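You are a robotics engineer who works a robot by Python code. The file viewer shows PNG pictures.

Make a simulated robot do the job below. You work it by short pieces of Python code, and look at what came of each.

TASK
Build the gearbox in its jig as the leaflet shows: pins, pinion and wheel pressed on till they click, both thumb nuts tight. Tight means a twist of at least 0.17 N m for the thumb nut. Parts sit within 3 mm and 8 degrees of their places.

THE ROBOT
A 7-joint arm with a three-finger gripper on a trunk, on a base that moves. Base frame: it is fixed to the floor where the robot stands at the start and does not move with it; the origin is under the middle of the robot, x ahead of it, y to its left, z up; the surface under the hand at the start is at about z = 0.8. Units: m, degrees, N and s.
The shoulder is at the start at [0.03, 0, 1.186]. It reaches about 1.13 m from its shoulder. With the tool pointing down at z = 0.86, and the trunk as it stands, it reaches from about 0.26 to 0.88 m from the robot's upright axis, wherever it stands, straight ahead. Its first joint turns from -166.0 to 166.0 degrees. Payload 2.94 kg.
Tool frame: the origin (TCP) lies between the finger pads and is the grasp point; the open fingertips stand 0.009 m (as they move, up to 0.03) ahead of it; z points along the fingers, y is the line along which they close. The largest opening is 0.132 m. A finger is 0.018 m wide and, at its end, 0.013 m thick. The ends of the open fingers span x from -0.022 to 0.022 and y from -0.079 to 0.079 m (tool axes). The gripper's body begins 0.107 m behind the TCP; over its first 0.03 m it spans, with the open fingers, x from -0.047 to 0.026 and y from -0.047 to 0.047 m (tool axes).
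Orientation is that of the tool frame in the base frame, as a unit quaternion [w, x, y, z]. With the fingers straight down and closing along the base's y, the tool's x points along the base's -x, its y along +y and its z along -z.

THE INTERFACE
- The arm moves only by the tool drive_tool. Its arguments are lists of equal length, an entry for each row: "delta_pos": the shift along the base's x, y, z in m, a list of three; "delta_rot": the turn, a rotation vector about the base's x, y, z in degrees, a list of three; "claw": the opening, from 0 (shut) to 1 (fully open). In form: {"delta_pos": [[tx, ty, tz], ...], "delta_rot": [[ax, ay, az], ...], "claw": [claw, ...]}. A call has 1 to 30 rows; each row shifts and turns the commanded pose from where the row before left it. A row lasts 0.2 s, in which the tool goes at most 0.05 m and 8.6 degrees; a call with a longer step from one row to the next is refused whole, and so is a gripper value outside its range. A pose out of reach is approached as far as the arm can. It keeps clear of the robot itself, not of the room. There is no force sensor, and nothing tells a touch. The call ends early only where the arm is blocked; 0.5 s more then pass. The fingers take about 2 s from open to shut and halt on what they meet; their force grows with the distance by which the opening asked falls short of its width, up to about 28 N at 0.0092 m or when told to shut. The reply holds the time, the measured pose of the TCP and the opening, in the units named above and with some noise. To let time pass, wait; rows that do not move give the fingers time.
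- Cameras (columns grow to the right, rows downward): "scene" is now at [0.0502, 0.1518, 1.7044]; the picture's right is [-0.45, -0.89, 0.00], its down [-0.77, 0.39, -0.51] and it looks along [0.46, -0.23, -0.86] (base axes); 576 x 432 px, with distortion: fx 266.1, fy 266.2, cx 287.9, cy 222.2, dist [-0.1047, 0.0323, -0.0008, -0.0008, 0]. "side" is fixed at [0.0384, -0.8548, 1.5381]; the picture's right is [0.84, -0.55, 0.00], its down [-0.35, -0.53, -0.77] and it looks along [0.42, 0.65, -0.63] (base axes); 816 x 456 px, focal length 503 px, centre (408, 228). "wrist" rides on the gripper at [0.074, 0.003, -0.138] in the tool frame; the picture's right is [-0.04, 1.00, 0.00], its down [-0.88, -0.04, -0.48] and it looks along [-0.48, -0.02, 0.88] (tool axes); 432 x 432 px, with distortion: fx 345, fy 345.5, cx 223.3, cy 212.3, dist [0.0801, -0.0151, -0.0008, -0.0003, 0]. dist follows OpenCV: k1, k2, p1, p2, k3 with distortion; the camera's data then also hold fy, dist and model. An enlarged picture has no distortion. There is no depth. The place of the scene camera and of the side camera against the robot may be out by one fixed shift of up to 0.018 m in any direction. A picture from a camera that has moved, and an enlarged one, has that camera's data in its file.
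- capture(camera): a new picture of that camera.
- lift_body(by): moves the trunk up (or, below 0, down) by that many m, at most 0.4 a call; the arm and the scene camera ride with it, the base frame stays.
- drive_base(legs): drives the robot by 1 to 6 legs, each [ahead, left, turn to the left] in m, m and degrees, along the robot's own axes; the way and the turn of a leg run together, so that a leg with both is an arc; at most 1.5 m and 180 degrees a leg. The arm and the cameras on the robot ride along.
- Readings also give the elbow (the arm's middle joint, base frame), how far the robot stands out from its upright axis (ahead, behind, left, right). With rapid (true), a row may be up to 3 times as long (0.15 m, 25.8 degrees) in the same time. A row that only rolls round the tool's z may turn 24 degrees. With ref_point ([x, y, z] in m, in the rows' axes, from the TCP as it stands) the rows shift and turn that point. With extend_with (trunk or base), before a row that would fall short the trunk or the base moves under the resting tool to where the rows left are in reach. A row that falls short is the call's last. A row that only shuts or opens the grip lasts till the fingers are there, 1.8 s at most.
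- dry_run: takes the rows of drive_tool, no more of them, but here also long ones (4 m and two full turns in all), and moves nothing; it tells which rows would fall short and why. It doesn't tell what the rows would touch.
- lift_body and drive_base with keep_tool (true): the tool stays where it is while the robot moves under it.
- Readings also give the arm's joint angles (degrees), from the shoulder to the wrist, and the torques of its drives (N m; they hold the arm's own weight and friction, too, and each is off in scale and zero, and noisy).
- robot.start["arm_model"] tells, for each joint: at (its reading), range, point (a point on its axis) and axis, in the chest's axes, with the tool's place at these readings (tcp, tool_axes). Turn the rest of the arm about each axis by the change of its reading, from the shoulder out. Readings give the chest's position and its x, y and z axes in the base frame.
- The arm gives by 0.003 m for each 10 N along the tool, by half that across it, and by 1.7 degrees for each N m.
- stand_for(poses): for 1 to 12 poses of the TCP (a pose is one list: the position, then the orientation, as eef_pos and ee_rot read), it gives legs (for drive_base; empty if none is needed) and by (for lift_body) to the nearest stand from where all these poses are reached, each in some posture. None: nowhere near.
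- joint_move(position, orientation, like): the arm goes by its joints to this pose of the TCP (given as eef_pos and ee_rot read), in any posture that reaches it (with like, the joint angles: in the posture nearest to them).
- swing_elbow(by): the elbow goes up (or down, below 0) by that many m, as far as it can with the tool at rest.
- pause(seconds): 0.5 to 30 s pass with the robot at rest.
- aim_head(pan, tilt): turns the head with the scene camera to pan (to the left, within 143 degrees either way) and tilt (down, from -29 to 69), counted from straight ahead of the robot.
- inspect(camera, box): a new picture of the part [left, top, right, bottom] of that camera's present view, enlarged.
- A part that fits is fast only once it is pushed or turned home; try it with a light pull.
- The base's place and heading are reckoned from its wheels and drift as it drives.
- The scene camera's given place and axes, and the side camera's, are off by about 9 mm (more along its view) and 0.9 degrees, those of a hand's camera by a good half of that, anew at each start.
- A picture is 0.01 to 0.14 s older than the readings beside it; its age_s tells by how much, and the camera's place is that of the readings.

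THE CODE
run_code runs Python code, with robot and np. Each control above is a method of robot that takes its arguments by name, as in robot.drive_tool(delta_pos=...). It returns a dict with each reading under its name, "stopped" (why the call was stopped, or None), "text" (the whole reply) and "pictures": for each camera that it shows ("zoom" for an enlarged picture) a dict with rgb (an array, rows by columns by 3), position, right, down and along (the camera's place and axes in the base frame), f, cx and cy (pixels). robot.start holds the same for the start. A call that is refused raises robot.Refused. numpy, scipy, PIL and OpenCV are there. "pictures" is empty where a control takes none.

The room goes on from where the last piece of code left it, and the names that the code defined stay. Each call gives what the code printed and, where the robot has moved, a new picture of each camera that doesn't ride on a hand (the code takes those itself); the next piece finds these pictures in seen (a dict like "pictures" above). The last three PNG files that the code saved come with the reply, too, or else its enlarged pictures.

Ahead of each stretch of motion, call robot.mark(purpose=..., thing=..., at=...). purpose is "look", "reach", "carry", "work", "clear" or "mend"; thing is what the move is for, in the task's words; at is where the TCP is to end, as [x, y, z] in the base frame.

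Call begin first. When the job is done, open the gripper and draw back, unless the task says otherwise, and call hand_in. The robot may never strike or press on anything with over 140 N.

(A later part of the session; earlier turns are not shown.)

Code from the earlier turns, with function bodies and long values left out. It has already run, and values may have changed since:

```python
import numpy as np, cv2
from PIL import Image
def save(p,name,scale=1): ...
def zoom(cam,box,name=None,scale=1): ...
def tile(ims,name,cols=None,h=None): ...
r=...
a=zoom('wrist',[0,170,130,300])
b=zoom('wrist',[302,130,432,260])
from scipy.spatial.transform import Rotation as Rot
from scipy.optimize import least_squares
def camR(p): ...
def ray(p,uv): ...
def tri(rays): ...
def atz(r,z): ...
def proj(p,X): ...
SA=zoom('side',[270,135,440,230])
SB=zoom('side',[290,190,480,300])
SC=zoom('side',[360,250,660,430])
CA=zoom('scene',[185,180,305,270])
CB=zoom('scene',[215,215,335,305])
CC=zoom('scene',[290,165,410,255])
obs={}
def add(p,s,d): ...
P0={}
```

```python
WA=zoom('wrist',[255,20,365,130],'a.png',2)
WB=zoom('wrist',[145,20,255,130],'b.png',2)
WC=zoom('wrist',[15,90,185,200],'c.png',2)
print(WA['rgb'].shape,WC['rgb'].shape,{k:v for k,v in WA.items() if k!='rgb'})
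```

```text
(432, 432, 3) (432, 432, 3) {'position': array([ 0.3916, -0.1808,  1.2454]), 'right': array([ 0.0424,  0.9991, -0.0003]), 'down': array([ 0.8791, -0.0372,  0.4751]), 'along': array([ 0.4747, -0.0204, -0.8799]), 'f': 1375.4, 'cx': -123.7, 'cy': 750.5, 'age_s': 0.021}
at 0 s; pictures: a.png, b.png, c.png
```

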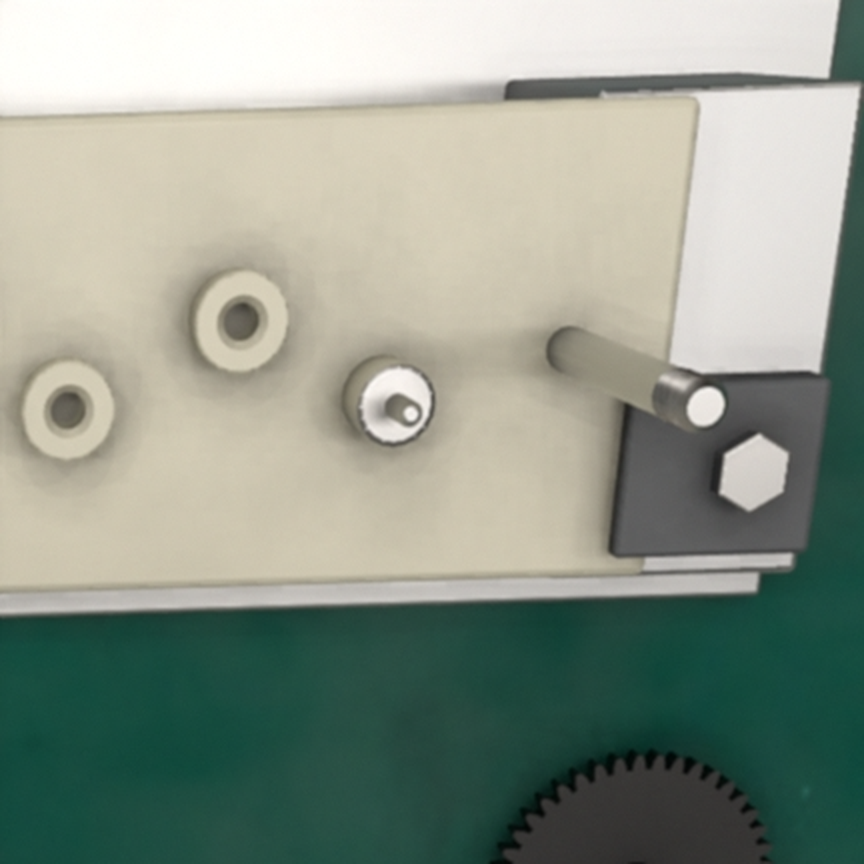

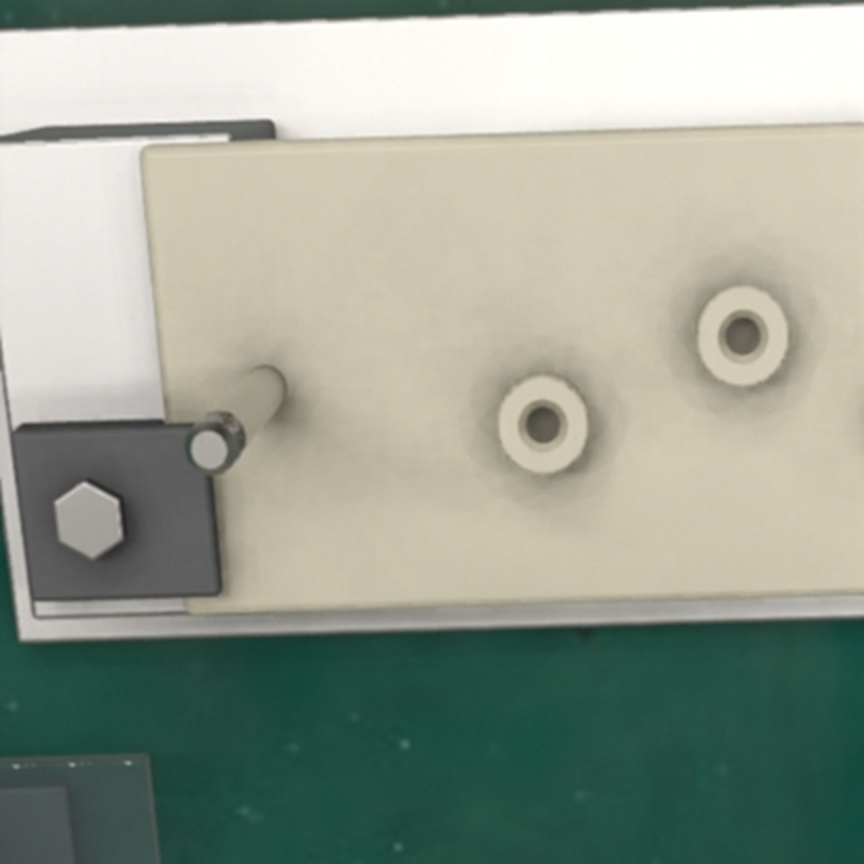

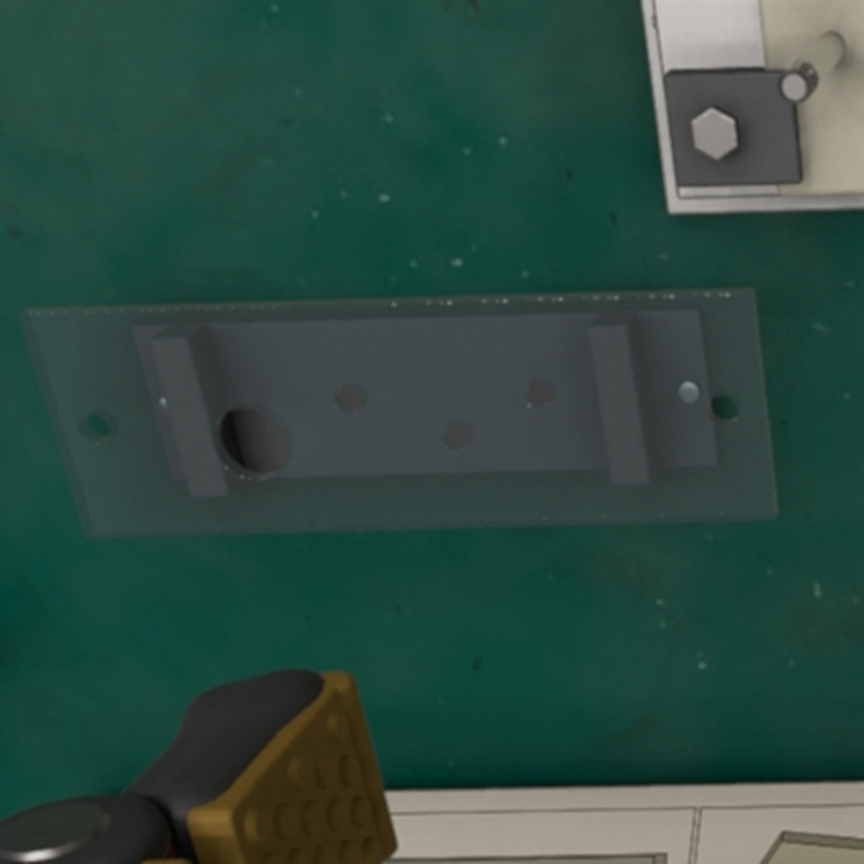

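```python
WD=zoom('wrist',[250,100,390,240],'a.png',2)
OBS=[]   # (cam, pose id, picture, name, uv, sigma px)
def addo(cam,pid,p,s,d,sig=0.7):
    q={k:v for k,v in p.items() if k!='rgb'}
    for k,v in d.items(): OBS.append((cam,pid,q,k,(np.array(v,float)+.5)/s,sig))
for k,v in obs.items():
    for p,uv in v:
        cam='side' if p['position'][1]<-0.5 else 'scene'
        addo(cam,0,p,1,{k:uv},1.5 if (k[0]=='c' or k.startswith('stud') or k.startswith('pin')) else 0.7)
addo('wrist',0,WA,2,dict(b1=(240,321),b2=(68,410),shaft=(411,413),studL=(705,405)))
addo('wrist',0,WB,2,dict(b3=(743,336),b4=(543,424),studR=(209,450)))
addo('wrist',0,WC,2,dict(cL=(724,408),c1=(539,393),c2=(456,436),c3=(349,398),c4=(253,441),cR=(96,426)),1.5)
p=zoom('side',[320,200,420,256],'b.png',1.5); SD=p
p=zoom('side',[350,230,450,286],'c.png',1.5); SE=p
```

```text
at 0 s; pictures: a.png, b.png, c.png
```

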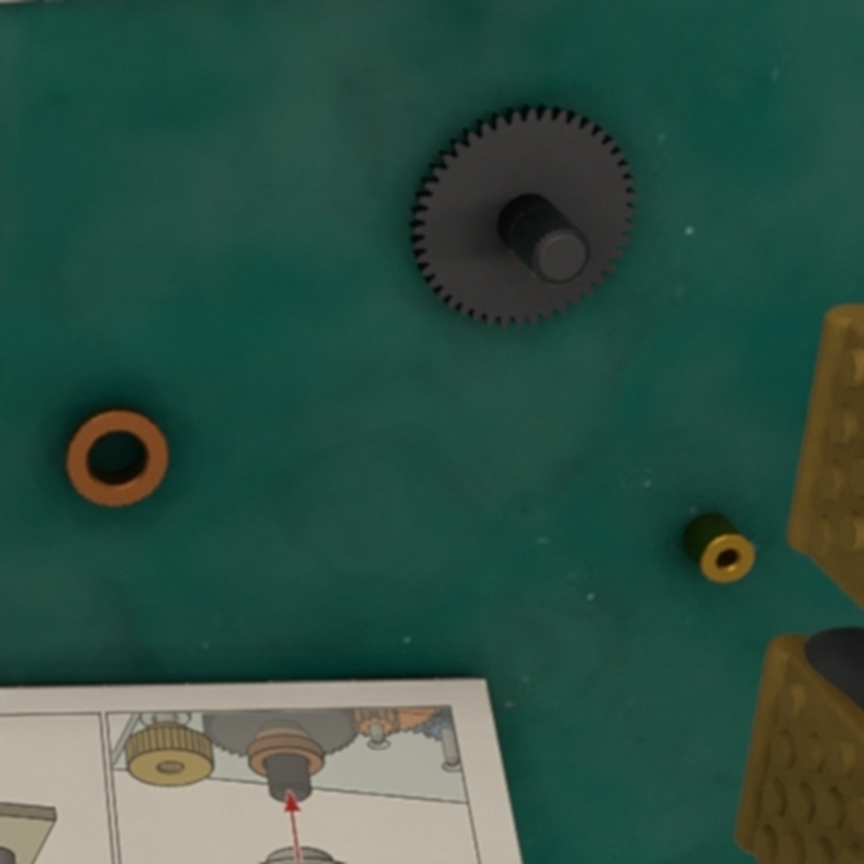

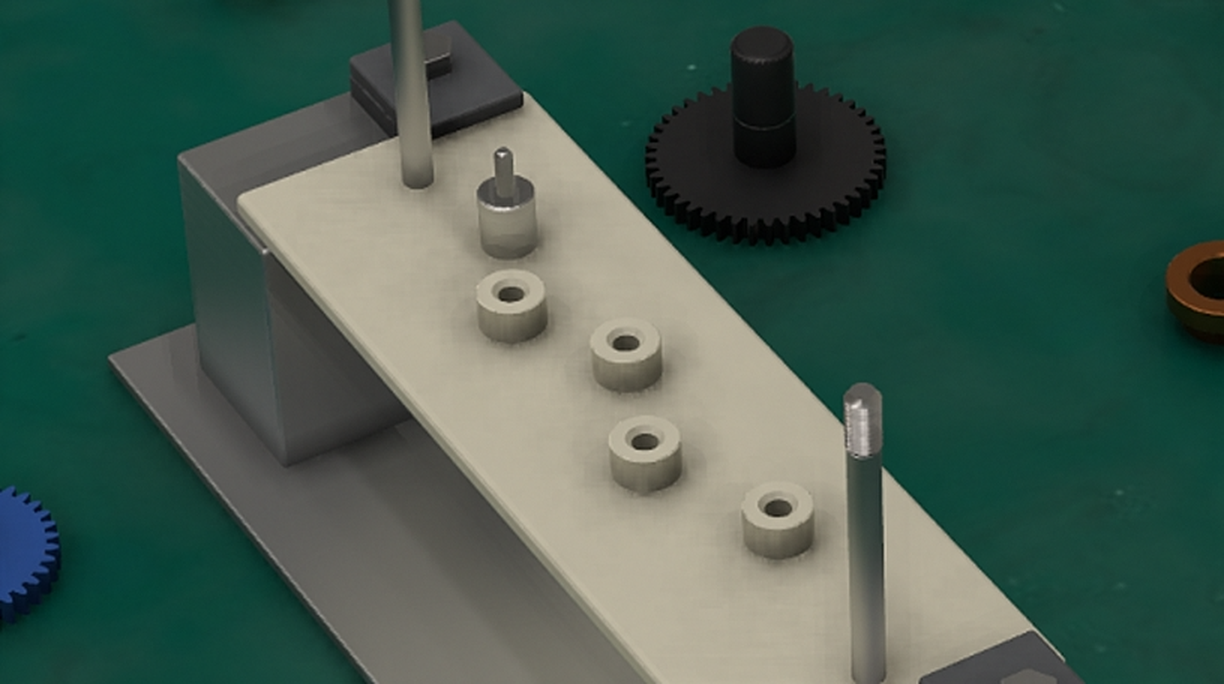

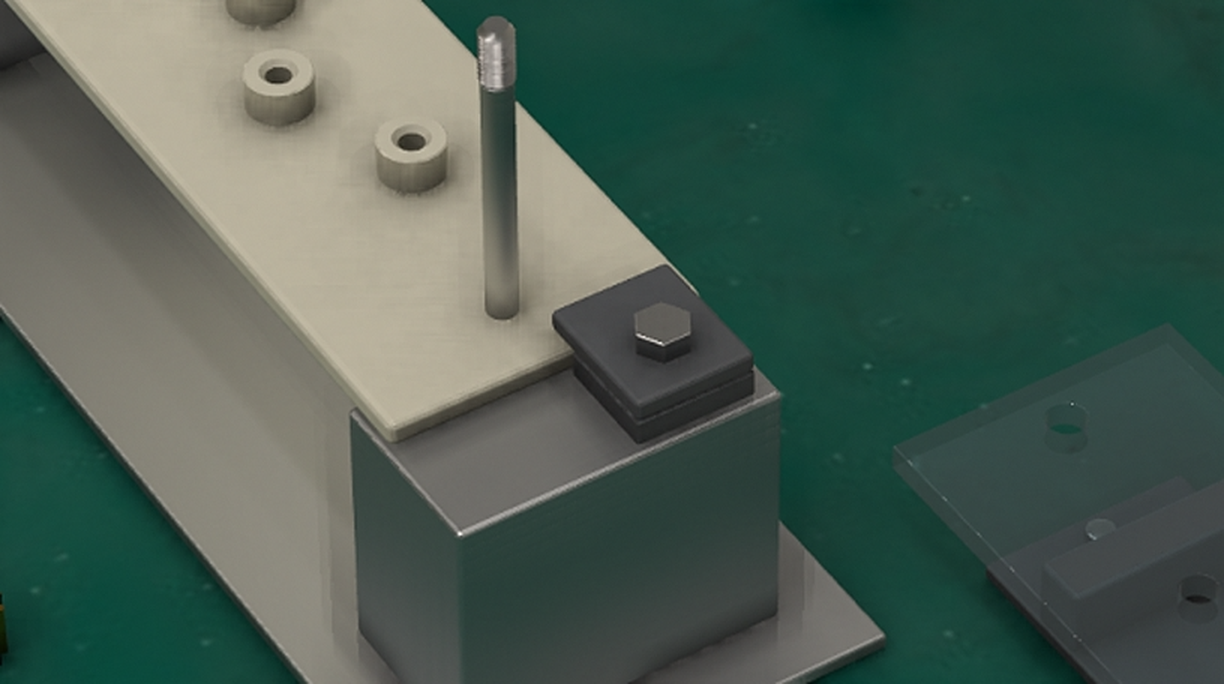

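```python
addo('wrist',0,WD,2,dict(black=(560,256),bush=(117,457),sp2=(727,558)))
OBS=[o for o in OBS if not(o[0]=='side' and o[3] in('b1','b2','b3','b4','shaft','studR','black'))]
addo('side',0,SD,1.5,dict(b1=(510.5,291),b2=(625,340),b3=(644,438.5),b4=(777,505),shaft=(503,151),studR=(862,392),black=(762,45)))
addo('side',0,SE,1.5,dict(boltR=(663,324)))
addo('wrist',0,WB,2,dict(boltR=(88,519)));addo('wrist',0,WA,2,dict(boltL=(754,472)))
addo('scene',0,CC,2,dict(boltR=(433,488)));addo('scene',0,CB,2,dict(boltL=(702,195)))
CAL={c:np.zeros(6) for c in('side','scene','wrist')}
PRI={'side':(0.015,0.9),'scene':(0.015,0.9),'wrist':(0.004,0.45)}
def corr(p,c):
    R=camR(p);q=dict(p);q['position']=np.array(p['position'])+R@c[:3]
    R=R@Rot.from_rotvec(c[3:]).as_matrix();q['right'],q['down'],q['along']=R.T;return q
PT=dict(P0)
SAMEZ=[['b1','b2','b3','b4'],['studL','studR'],['pin1','pin2','pin3','pin4'],['cL','c1','c2','c3','c4','cR'],['pilA','pilB'],['boltL','boltR'],['blue','yellow','orange']]
POSE={}
def BA(verbose=True,posesig=(0.0002,0.03)):
    from collections import Counter
    cnt=Counter(o[3] for o in OBS); names=[n for n in cnt if cnt[n]>1]
    O=[o for o in OBS if o[3] in names]
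    for n in names:
        if n not in PT: PT[n]=tri([ray(corr(o[2],CAL[o[0]]),o[4]) for o in O if o[3]==n])[0]
    pids=sorted({o[1] for o in O if o[0]=='wrist'})
    cams=list(CAL); ni={n:i for i,n in enumerate(names)}
    x0=np.r_[np.concatenate([CAL[c] for c in cams]),np.concatenate([POSE.get(i,np.zeros(6)) for i in pids]),np.concatenate([PT[n] for n in names])]
    Rs=np.array([camR(o[2]) for o in O]);Ps=np.array([o[2]['position'] for o in O]);F=np.array([o[2]['f'] for o in O]);C=np.array([[o[2]['cx'],o[2]['cy']] for o in O])
    UV=np.array([o[4] for o in O]);SG=np.array([o[5] for o in O]);ci=np.array([cams.index(o[0]) for o in O]);pi=np.array([pids.index(o[1]) if o[0]=='wrist' else len(pids) for o in O]);xi=np.array([ni[o[3]] for o in O])
    def un(x): return x[:18].reshape(3,6),x[18:18+6*len(pids)].reshape(-1,6),x[18+6*len(pids):].reshape(-1,3)
    def rp(x):
        c,ps,X=un(x);cc=c[ci]+np.vstack([ps,np.zeros(6)])[pi]
        v=np.einsum('nji,nj->ni',Rs,X[xi]-Ps)-cc[:,:3]
        v=Rot.from_rotvec(cc[:,3:]).inv().apply(v)
        return C+F[:,None]*v[:,:2]/v[:,2:]-UV
    def f(x):
        c,ps,X=un(x);r=[(rp(x)/SG[:,None]).ravel()]
        for i,k in enumerate(cams): r+= [c[i,:3]/PRI[k][0],c[i,3:]/np.radians(PRI[k][1])]
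        r+=[(ps[:,:3]/posesig[0]).ravel(),(ps[:,3:]/np.radians(posesig[1])).ravel()]
        for g in SAMEZ:
            z=np.array([X[ni[n],2] for n in g if n in ni])
            if len(z)>1:r.append((z-z.mean())/0.0002)
        return np.concatenate(r)
    s=least_squares(f,x0,x_scale=0.001,loss='soft_l1',f_scale=2.5)
    c,ps,X=un(s.x);cov=np.linalg.inv(s.jac.T@s.jac);sd=un(np.sqrt(np.diag(cov)))
    for i,k in enumerate(cams):CAL[k]=c[i]
    for i,k in enumerate(pids):POSE[k]=ps[i]
    for n in names:PT[n]=X[ni[n]]
    e=rp(s.x)
    print('rms',np.sqrt((e**2).mean()),'bad',[(o[0],o[1],o[3],np.round(ee,1).tolist()) for o,ee in zip(O,e) if np.abs(ee).max()>2.5*o[5]])
    for i,k in enumerate(cams):print(k,c[i,:3]*1e3,np.degrees(c[i,3:]),'sd',np.round(sd[0][i,:3]*1e3,2),np.round(np.degrees(sd[0][i,3:]),2))
    if verbose:
        for n in names:
            if verbose is True or n in verbose: print(n,PT[n],np.round(sd[2][ni[n]]*1e3,1))
BA()
```

```text
rms 0.28181631557293163 bad []
side [11.7031  3.9664 13.2322] [-0.1727  0.4171  0.21  ] sd [ 6.33  6.34 11.88] [0.22 0.34 0.31]
scene [ -2.5959   3.0778 -10.6855] [ 0.2411  0.0185 -0.7109] sd [ 6.04  6.05 10.24] [0.32 0.29 0.32]
wrist [-0.4294 -0.3215 -0.4742] [-0.0287 -0.0427  0.1735] sd [3.78 3.78 3.87] [0.35 0.25 0.33]
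sp3 [0.599  0.2591 0.8142] [6.9 8.6 8.5]
sp1 [0.5375 0.1775 0.8   ] [6.2 7.4 8.7]
pin1 [0.5704 0.1439 0.8447] [6.3 7.  8.1]
pin2 [0.5701 0.1135 0.8447] [6.2 6.7 8.1]
pin3 [0.5693 0.083  0.8447] [6.2 6.3 8.1]
pin4 [0.5687 0.0529 0.8447] [6.1 6.  8.1]
orange [0.3841 0.1977 0.809 ] [5.4 7.6 8.4]
pilA [0.393  0.0935 0.8379] [5.1 6.2 8. ]
nutA [0.4736 0.0742 0.8085] [5.5 6.1 8.5]
sp2 [0.603  0.0091 0.8071] [6.4 5.6 8.6]
black [ 0.5258 -0.0421  0.8247] [5.6 4.9 8.3]
bush [ 0.574  -0.1277  0.8035] [6.  4.5 8.6]
studL [ 0.435  -0.0751  0.9129] [4.6 4.5 7. ]
shaft [ 0.4395 -0.0996  0.8734] [4.8 4.3 7.6]
b1 [ 0.4289 -0.1195  0.8602] [4.7 4.2 7.7]
b2 [ 0.4387 -0.1417  0.8601] [4.8 4.1 7.7]
b3 [ 0.4281 -0.1658  0.8601] [4.7 4.1 7.7]
b4 [ 0.4377 -0.1925  0.8601] [4.8 4.  7.7]
studR [ 0.4324 -0.2294  0.9128] [4.6 4.  7. ]
blue [ 0.3439 -0.0609  0.809 ] [4.8 4.6 8.4]
pinion [ 0.3471 -0.1964  0.8051] [4.8 4.1 8.6]
yellow [ 0.3389 -0.3746  0.809 ] [4.8 4.9 8.4]
pilB [ 0.4389 -0.497   0.8379] [5.2 6.2 8. ]
sp4 [ 0.5747 -0.4873  0.8211] [6.2 6.3 8.4]
cL [ 0.5176 -0.2694  0.8144] [5.5 4.4 8.4]
c1 [ 0.5117 -0.3135  0.8145] [5.4 4.6 8.4]
c2 [ 0.5214 -0.3361  0.8144] [5.5 4.8 8.4]
c3 [ 0.5108 -0.3601  0.8144] [5.5 4.9 8.4]
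c4 [ 0.5205 -0.3864  0.8144] [5.6 5.2 8.4]
cR [ 0.5149 -0.4236  0.8145] [5.6 5.6 8.4]
boltR [ 0.4468 -0.2542  0.8613] [4.8 4.1 7.7]
boltL [ 0.4503 -0.0512  0.8614] [4.9 4.7 7.7]
at 0 s; pictures: none, as the robot has not moved
```

```python
WMAX=0.132
def Ryaw(y): return Rot.from_euler('z',y,degrees=True)*Rot.from_quat([0,1,0,0])
def qrot(q): return Rot.from_quat([q[1],q[2],q[3],q[0]])
ST=dict(pos=np.array(robot.start['eef_pos'],float),yaw=0.,claw=1.,last=robot.start,pid=0)
LOG=[]
def plan(pts,v=0.04,acc=0.014,rad=0.04,vend=None):
    P=[np.r_[ST['pos'],ST['yaw']]]
    for p in pts: P.append(np.r_[p[:3],p[3] if len(p)>3 else P[-1][3]])
    P=np.array(P,float);W=np.array([1,1,1,0.04/8.0]);Q=P*W
    keep=[0]+[i for i in range(1,len(Q)) if np.linalg.norm(Q[i]-Q[i-1])>1e-7];Q=Q[keep]
    if len(Q)<2: return P[-1:]
    D=[Q[0]]
    for i in range(1,len(Q)-1):
        a=Q[i-1]-Q[i];b=Q[i+1]-Q[i];la=np.linalg.norm(a);lb=np.linalg.norm(b)
        A=Q[i]+a/la*min(rad,la*.5);B=Q[i]+b/lb*min(rad,lb*.5)
        D+=[(1-t)**2*A+2*t*(1-t)*Q[i]+t*t*B for t in np.linspace(0,1,15)]
    D=np.array(D+[Q[-1]]);d=np.diff(D,axis=0)
    s=np.r_[0,np.cumsum(np.maximum(np.linalg.norm(d[:,:3],axis=1),np.abs(d[:,3])))]
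    L=s[-1];ss=np.linspace(0,L,2001);sm=(ss[1:]+ss[:-1])/2
    vv=np.minimum(v,np.minimum(np.sqrt(2*acc*sm),np.sqrt(2*(vend or acc)*(L-sm))))
    t=np.r_[0,np.cumsum(np.diff(ss)/vv)];n=max(1,int(np.ceil(t[-1]-1e-6)))
    sk=np.interp(np.linspace(0,t[-1],n+1)[1:],t,ss)
    return np.array([np.interp(sk,s,D[:,j]) for j in range(4)]).T/W
def report(r,quiet=False):
    ST['last']=r;ST['pid']+=1
    e=np.array(r['eef_pos'])-ST['pos'];er=(qrot(r['ee_rot'])*Ryaw(ST['yaw']).inv()).as_rotvec(degrees=True)
    LOG.append((ST['pos'].copy(),ST['yaw'],ST['claw'],{k:v for k,v in r.items() if k not in('pictures','text')}))
    if not quiet: print('t',r['time_s'],'cmd',ST['pos'],round(ST['yaw'],1),'err mm',np.round(e*1e3,1),'rot',np.round(er,2),'w',r['gripper_width'],'tq',r['joint torques'],'STOP '+str(r['stopped']) if r['stopped'] else '')
def rows(T,C,quiet=False,**kw):
    T=np.array(T,float);r=None
    for i in range(0,len(T),30):
        t=T[i:i+30];d=np.diff(np.vstack([np.r_[ST['pos'],ST['yaw']],t]),axis=0)
        r=robot.drive_tool(delta_pos=d[:,:3].tolist(),delta_rot=[[0,0,float(a)] for a in d[:,3]],claw=[float(np.clip(c,0,1)) for c in C[i:i+30]],**kw)
        ST['pos']=t[-1,:3].copy();ST['yaw']=float(t[-1,3]);ST['claw']=float(C[i:i+30][-1]);report(r,quiet)
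        if r['stopped']: print(r['text']);raise RuntimeError('stopped')
    return r
def go(*pts,w=None,wfrom=0.0,quiet=False,**kw):
    T=plan(pts,**kw);n=len(T);c1=ST['claw'] if w is None else w/WMAX
    C=[ST['claw'] if (k+1)/n<=wfrom else c1 for k in range(n)]
    return rows(T,C,quiet)
def grip(w,quiet=False): return rows([np.r_[ST['pos'],ST['yaw']]],[w/WMAX],quiet)
def dry(*pts):
    P=[np.r_[ST['pos'],ST['yaw']]]+[np.array(p,float) for p in pts];d=np.diff(P,axis=0)
    return robot.dry_run(delta_pos=d[:,:3].tolist(),delta_rot=[[0,0,float(a)] for a in d[:,3]],claw=[ST['claw']]*len(d))['text']
print(dry([0.55,0.04,0.99,-90],[0.6,0.26,0.83,-90],[0.34,-0.37,0.83,-90],[0.345,-0.55,0.83,-90],[0.74,-0.52,0.9,-90],[0.74,-0.52,0.83,-90]))
robot.mark(purpose='reach',thing='first pin',at=[0.569,0.053,0.86])
r=go([0.55,0.04,0.985,-90],w=0.016)
print(r['text'])
p=robot.capture(camera='wrist')['pictures']['wrist'];save(p,'a.png',2)
```

```text
would fall short: row 5, 6 (row 5: the arm is stretched; short by 0.018 m and 0.0 degrees; no clear posture reaches the last pose from here; it does with the base 0.1 m ahead and 0.0 to the left; it does with the tool turned by [0.0, -30.0, 0.0] degrees about the base axes; with extend_with the robot looks for a place from which the rows are in reach)
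t 4.0 cmd [0.55  0.04  0.985] -90.0 err mm [-0.2  1.   2.8] rot [0.   0.   0.16] w 0.0154 tq [0.35, -22.85, -24.32, -9.61, 0.15, 0.11, -0.33] 
time_s: 4.0
eef_pos: [0.5498, 0.041, 0.9878]
ee_rot: [0.0, 0.706, 0.708, 0.0]
gripper_width: 0.0154
joint angles: [-4.4, 10.6, 29.9, 99.6, 0.1, 39.7, 94.1]
joint torques: [0.35, -22.85, -24.32, -9.61, 0.15, 0.11, -0.33]
elbow: [0.2469, 0.0134, 1.5525]
joints allow a turn about the tool's z of: [70.0, -260.0]
trunk travel left (down, up): [-0.25, 0.29]
robot x, y, heading: [0.0017, -0.0026, 0.1]
stands out: [0.604, 0.27, 0.275, 0.27]
chest position: [0.0053, 0.0019, 1.185]
chest axes: [[1.0, 0.0, -0.0042], [0.0, 1.0, -0.0012], [0.0042, 0.0012, 1.0]]
head pan, tilt: [-26.9, 59.0]
at 4 s; pictures: scene, side, a.png
```

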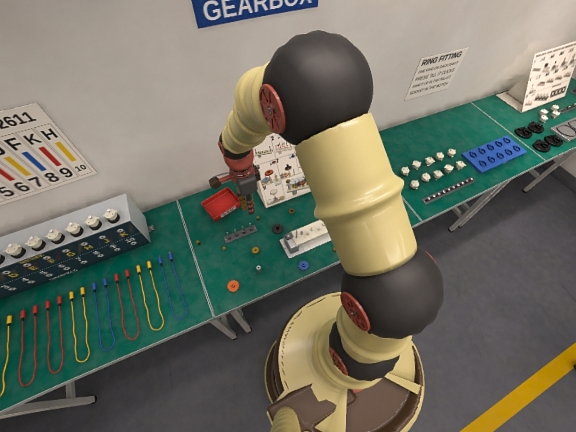

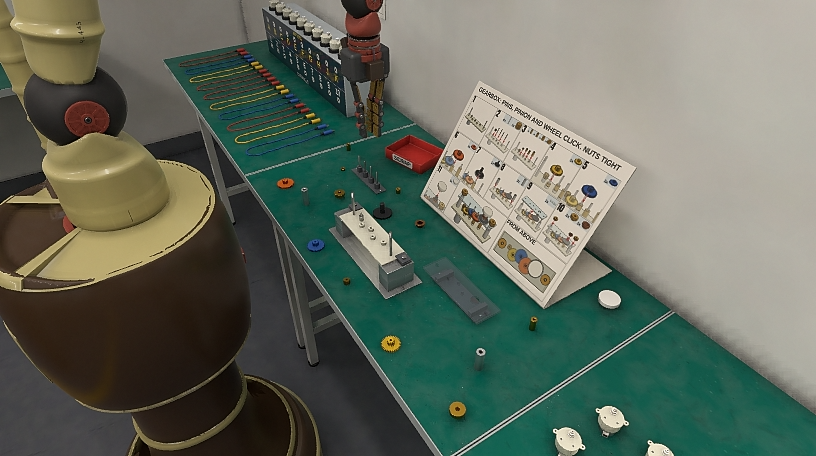

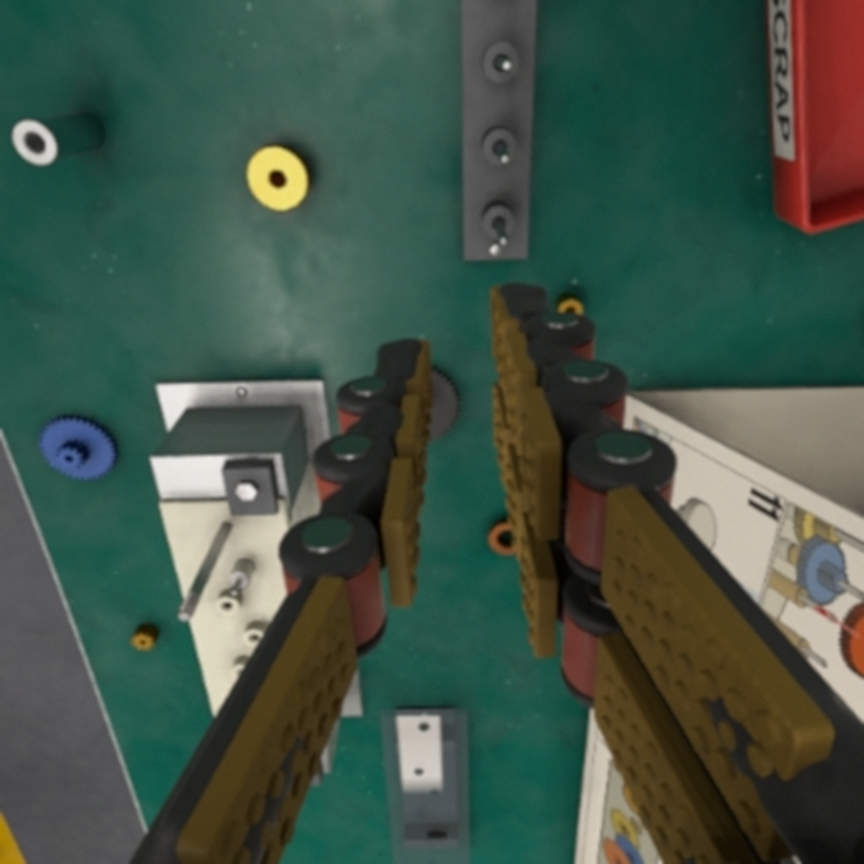

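```python
G1=zoom('side',[335,75,405,145]); G2=zoom('scene',[225,175,275,220]); G3=zoom('wrist',[175,125,295,245])
tile([G1['rgb'][:,200:620],G2['rgb'][:,100:480],G3],'a.png',h=800)
W1=zoom('wrist',[215,10,335,130]);W2=zoom('wrist',[0,30,165,130]);W3=zoom('wrist',[10,195,160,345])
tile([W1,W2],'b.png',h=864)
save(W3,'c.png',2)
print({k:v for k,v in G2.items() if k!='rgb'},{k:v for k,v in CA.items() if k!='rgb'})
```

```text
{'position': array([0.0518, 0.1542, 1.7042]), 'right': array([-0.4525, -0.8917,  0.0029]), 'down': array([-0.7665,  0.3873, -0.5123]), 'along': array([ 0.4557, -0.2341, -0.8588]), 'f': 2555.3, 'cx': 654.0, 'cy': 456.5, 'age_s': 0.036} {'position': array([0.0502, 0.1518, 1.7044]), 'right': array([-0.4526, -0.8917,  0.0013]), 'down': array([-0.766 ,  0.388 , -0.5125]), 'along': array([ 0.4565, -0.2329, -0.8587]), 'f': 1257.0, 'cx': 494.9, 'cy': 203.7, 'age_s': 0.027}
at 4 s; pictures: b.png, c.png
```

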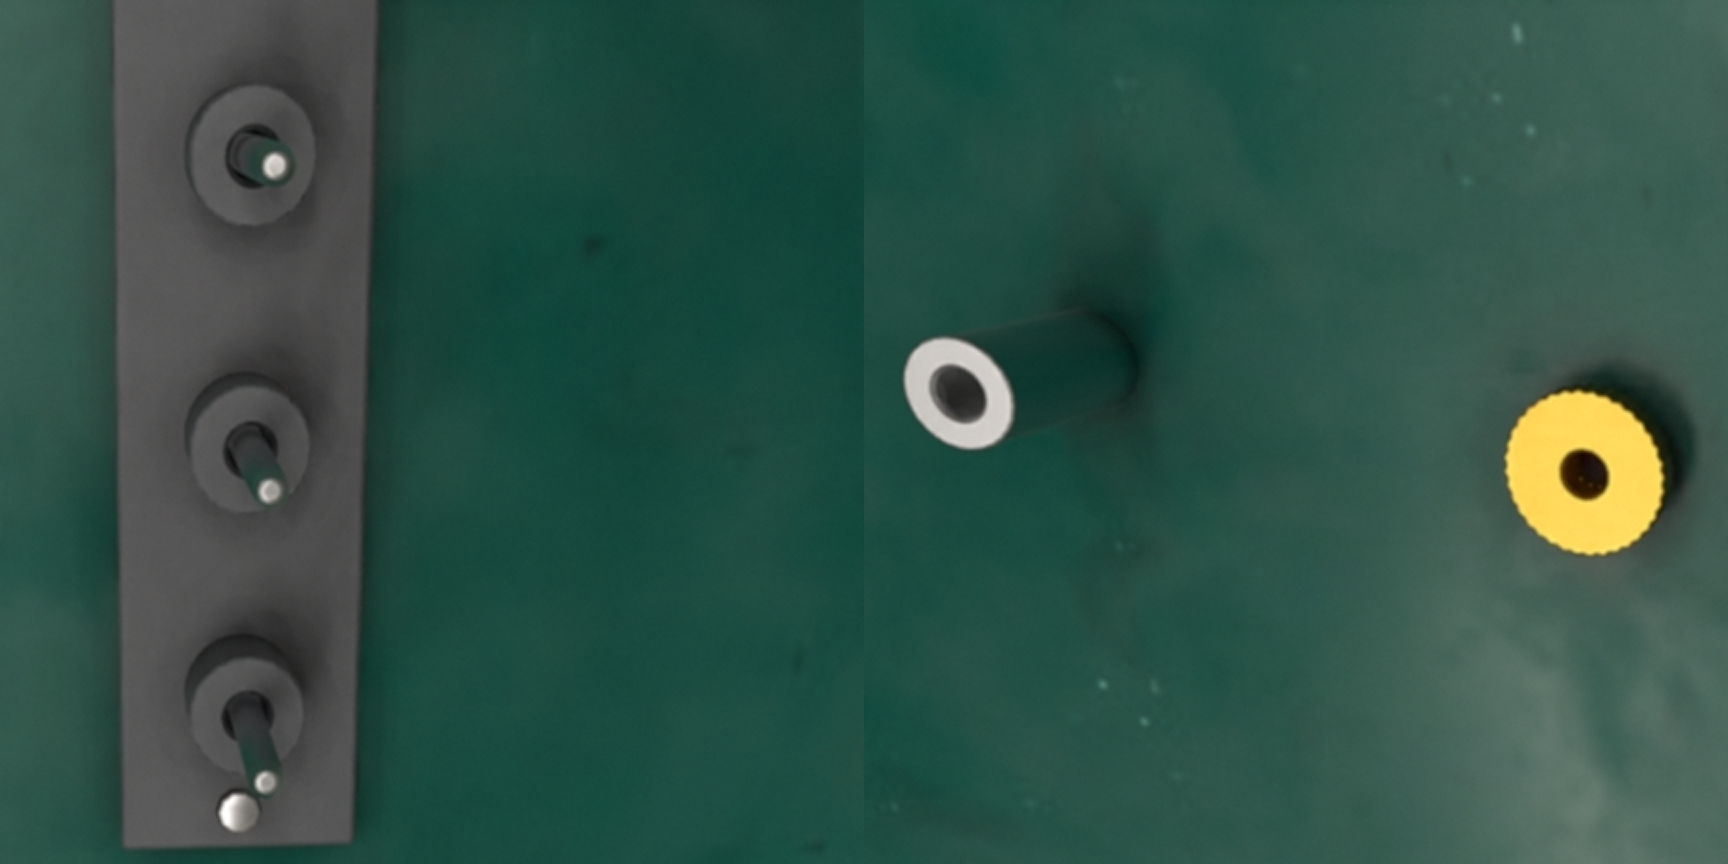

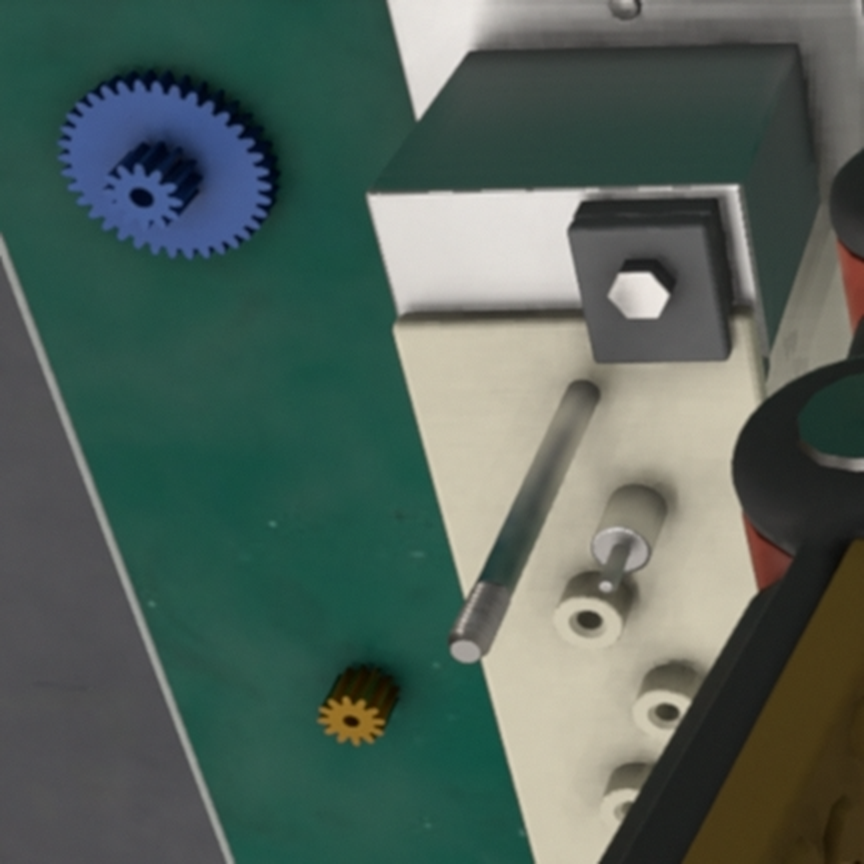

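View /workdir/runs/start0/a.png

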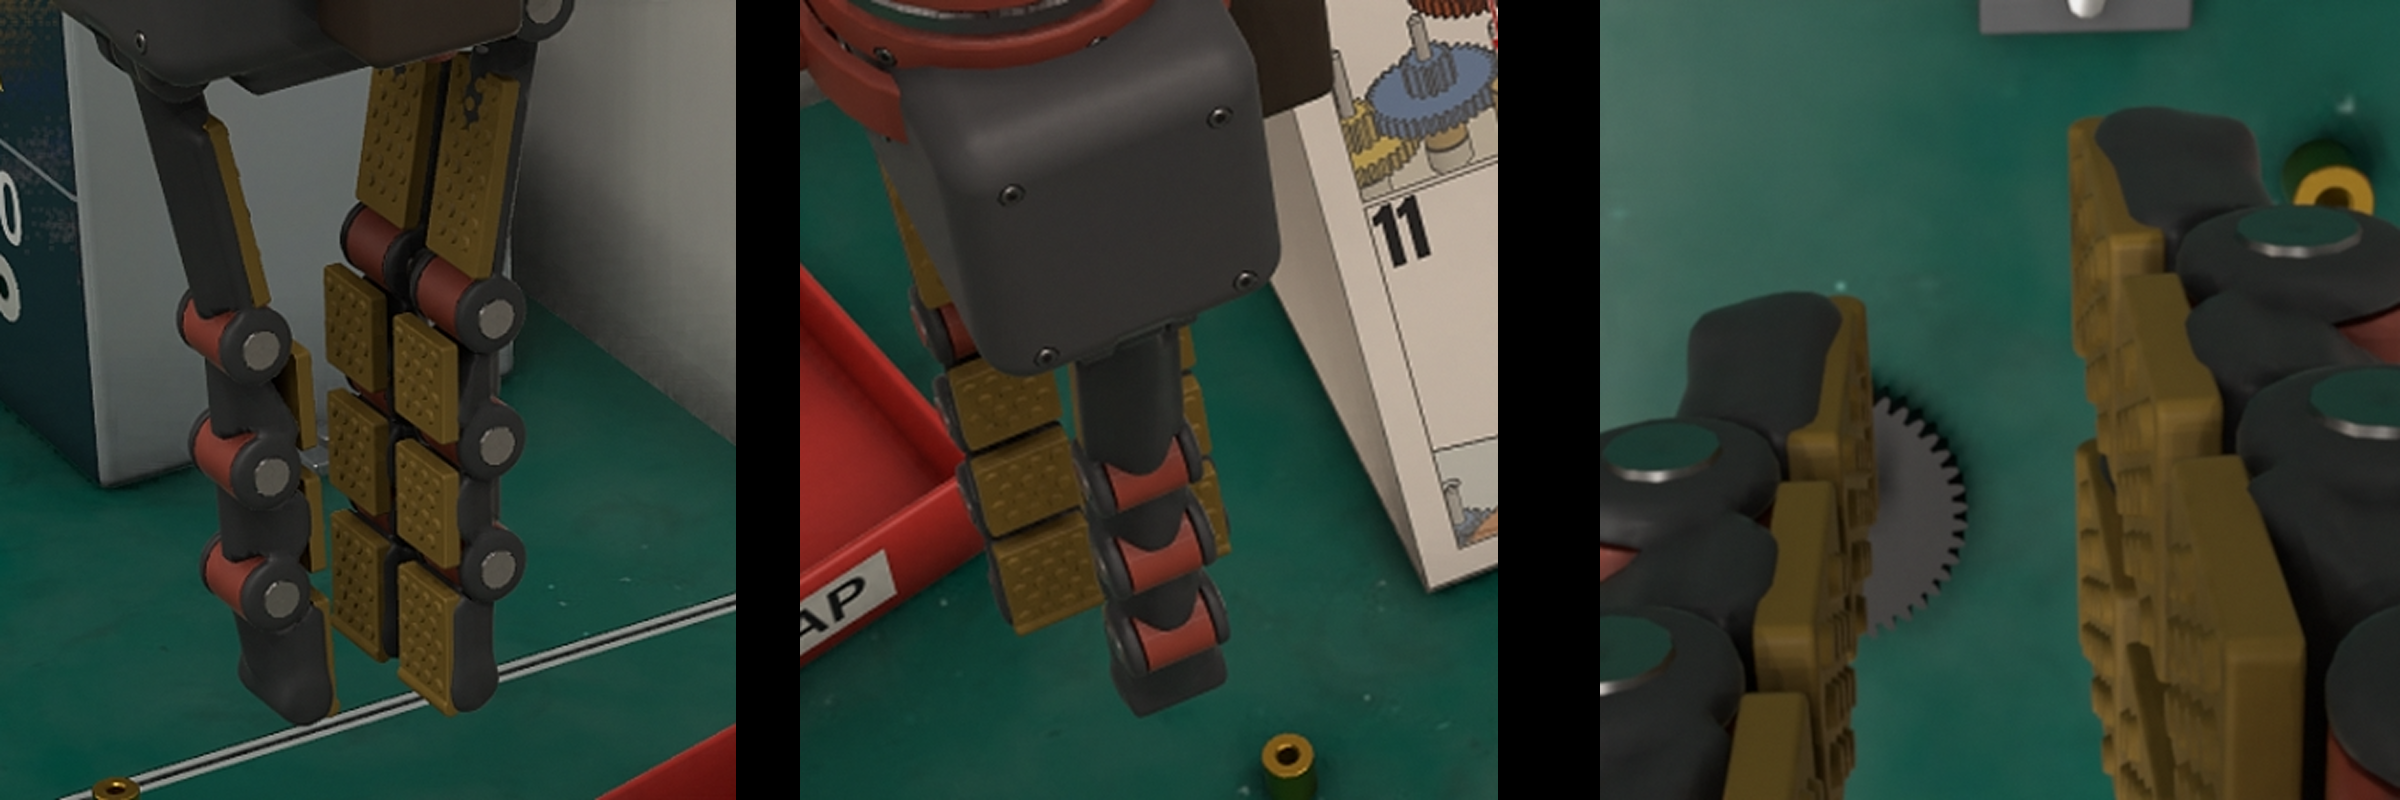

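```python
addo('wrist',1,W1,2,dict(pin2=(274,165),pin3=(269,490),pin4=(265,782)))
addo('wrist',1,W2,2,dict(pilA=(958-864,393),nutA=(1584-864,473)))
addo('wrist',1,W3,2,dict(blue=(141,197),boltL=(638,294),studL=(465,650),shaft=(605,586),b1=(588,621),pinion=(351,721)))
BA()
def toolpose(r=None):
    r=r or ST['last'];return np.array(r['eef_pos'],float),qrot(r['ee_rot']).as_matrix()
def Z(cam,X,size,name=None):
    """zoom round world point X; size = width of the field in m"""
    full=robot.capture(camera=cam)['pictures'][cam];q=corr(full,CAL[cam]);uv=proj(q,np.array(X,float))
    d=(np.array(X)-q['position'])@q['along'];h=size/2*q['f']/d
    H,W=full['rgb'].shape[:2]
    box=[max(0,uv[0]-h),max(0,uv[1]-h),min(W,uv[0]+h),min(H,uv[1]+h)]
    p=zoom(cam,box);p['cam']=cam
    u=proj(corr(p,CAL[cam]),np.array(X,float));H,W=p['rgb'].shape[:2]
    if W>H:
        x0=int(np.clip(u[0]-H/2,0,W-H));p['rgb']=p['rgb'][:,x0:x0+H].copy();p['cx']-=x0
    return p
def C(p): return corr(p,CAL[p['cam']])
def draw(p,curves=(),s=2,gain=1.0,col=(255,0,255)):
    im=cv2.resize(p['rgb'],None,fx=s,fy=s,interpolation=cv2.INTER_CUBIC)
    if gain!=1: im=(255*(im/255.)**(1/gain)).astype(np.uint8)
    q=C(p)
    for c in curves:
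        c=np.array(c,float)
        if c.ndim==1:
            u=proj(q,c)*s-.5;cv2.drawMarker(im,(int(round(u[0])),int(round(u[1]))),col,cv2.MARKER_CROSS,12,1)
        else:
            u=proj(q,c)*s-.5;cv2.polylines(im,[np.round(u*16).astype(np.int32)],False,col,1,cv2.LINE_AA,4)
    return im
def circ(c,r,n=48):
    a=np.linspace(0,2*np.pi,n+1);return np.array(c)+r*np.c_[np.cos(a),np.sin(a),0*a]
def T2W(v,r=None): p,R=toolpose(r);return p+np.array(v,float)@R.T
def W2T(X,r=None): p,R=toolpose(r);return (np.array(X,float)-p)@R
def pads(w,zt=0.03,h=0.02):
    return [T2W([[x0,y,zt-h],[x0,y,zt],[x1,y,zt],[x1,y,zt-h]]) for x0,x1,y in[(-.009,.009,-w/2),(.004,.022,w/2),(-.022,-.004,w/2)]]
X=T2W([0,0,0.02])
Gs=[Z(c,X,0.06) for c in('side','scene','wrist')]
print([g['rgb'].shape for g in Gs])
for g,n in zip(Gs,'abc'): Image.fromarray(draw(g,pads(0.0154),gain=1.4)).save(n+'.png')
```

```text
rms 0.2777754065499685 bad []
side [ 9.5335  1.5477 18.3935] [-0.1905  0.565   0.2497] sd [5.62 4.44 6.54] [0.17 0.27 0.25]
scene [ 1.942   0.1811 -4.4583] [ 0.264  -0.0327 -0.5983] sd [4.52 3.88 6.05] [0.21 0.24 0.29]
wrist [-3.2385 -0.8946 -1.1285] [-0.1763 -0.0219  0.2852] sd [1.62 2.57 3.42] [0.17 0.19 0.3 ]
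sp3 [0.5981 0.2522 0.8192] [2.2 2.7 5.1]
sp1 [0.537  0.1713 0.8052] [1.9 2.2 5.1]
pin1 [0.5694 0.1379 0.8496] [1.7 2.  4.9]
pin2 [0.5688 0.1081 0.8496] [1.3 1.7 4.9]
pin3 [0.5682 0.0779 0.8496] [1.2 1.4 4.9]
pin4 [0.5676 0.0477 0.8496] [1.  1.2 4.9]
orange [0.385  0.1915 0.8142] [2.5 2.6 4.8]
pilA [0.3936 0.0883 0.8429] [2.1 2.  4.7]
nutA [0.4736 0.0691 0.8137] [1.6 1.6 4.9]
sp2 [0.6015 0.0046 0.8124] [1.  1.1 5.1]
black [ 0.5248 -0.046   0.8299] [1.  0.9 4.8]
bush [ 0.5725 -0.1309  0.8089] [0.8 0.6 5. ]
studL [ 0.4345 -0.0789  0.9175] [1.5 1.1 4.4]
shaft [ 0.439  -0.103   0.8783] [1.4 1.1 4.5]
b1 [ 0.4286 -0.1226  0.8651] [1.5 1.2 4.6]
b2 [ 0.4382 -0.1445  0.8651] [1.5 1.1 4.6]
b3 [ 0.4278 -0.1683  0.8651] [1.5 1.2 4.6]
b4 [ 0.4372 -0.1948  0.8651] [1.5 1.2 4.6]
studR [ 0.4317 -0.2313  0.9174] [1.6 1.4 4.4]
blue [ 0.3445 -0.0643  0.8143] [2.1 1.7 4.8]
pinion [ 0.3475 -0.1983  0.8104] [2.1 1.8 4.8]
yellow [ 0.3392 -0.3747  0.8143] [2.7 2.4 4.8]
pilB [ 0.4379 -0.496   0.8429] [2.7 2.8 4.7]
sp4 [ 0.5726 -0.4867  0.8261] [2.4 2.6 5. ]
cL [ 0.5163 -0.2709  0.8196] [1.5 1.4 4.9]
c1 [ 0.5104 -0.3145  0.8196] [1.7 1.6 4.9]
c2 [ 0.52   -0.3369  0.8196] [1.8 1.7 4.9]
c3 [ 0.5094 -0.3606  0.8196] [1.9 1.8 4.9]
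c4 [ 0.5189 -0.3867  0.8196] [2.  2.  4.9]
cR [ 0.5133 -0.4235  0.8196] [2.2 2.2 4.9]
boltR [ 0.4461 -0.2558  0.8662] [1.6 1.4 4.6]
boltL [ 0.45   -0.0551  0.8662] [1.4 1.1 4.6]
[(456, 456, 3), (435, 435, 3), (432, 432, 3)]
at 4 s; pictures: a.png, b.png, c.png
```

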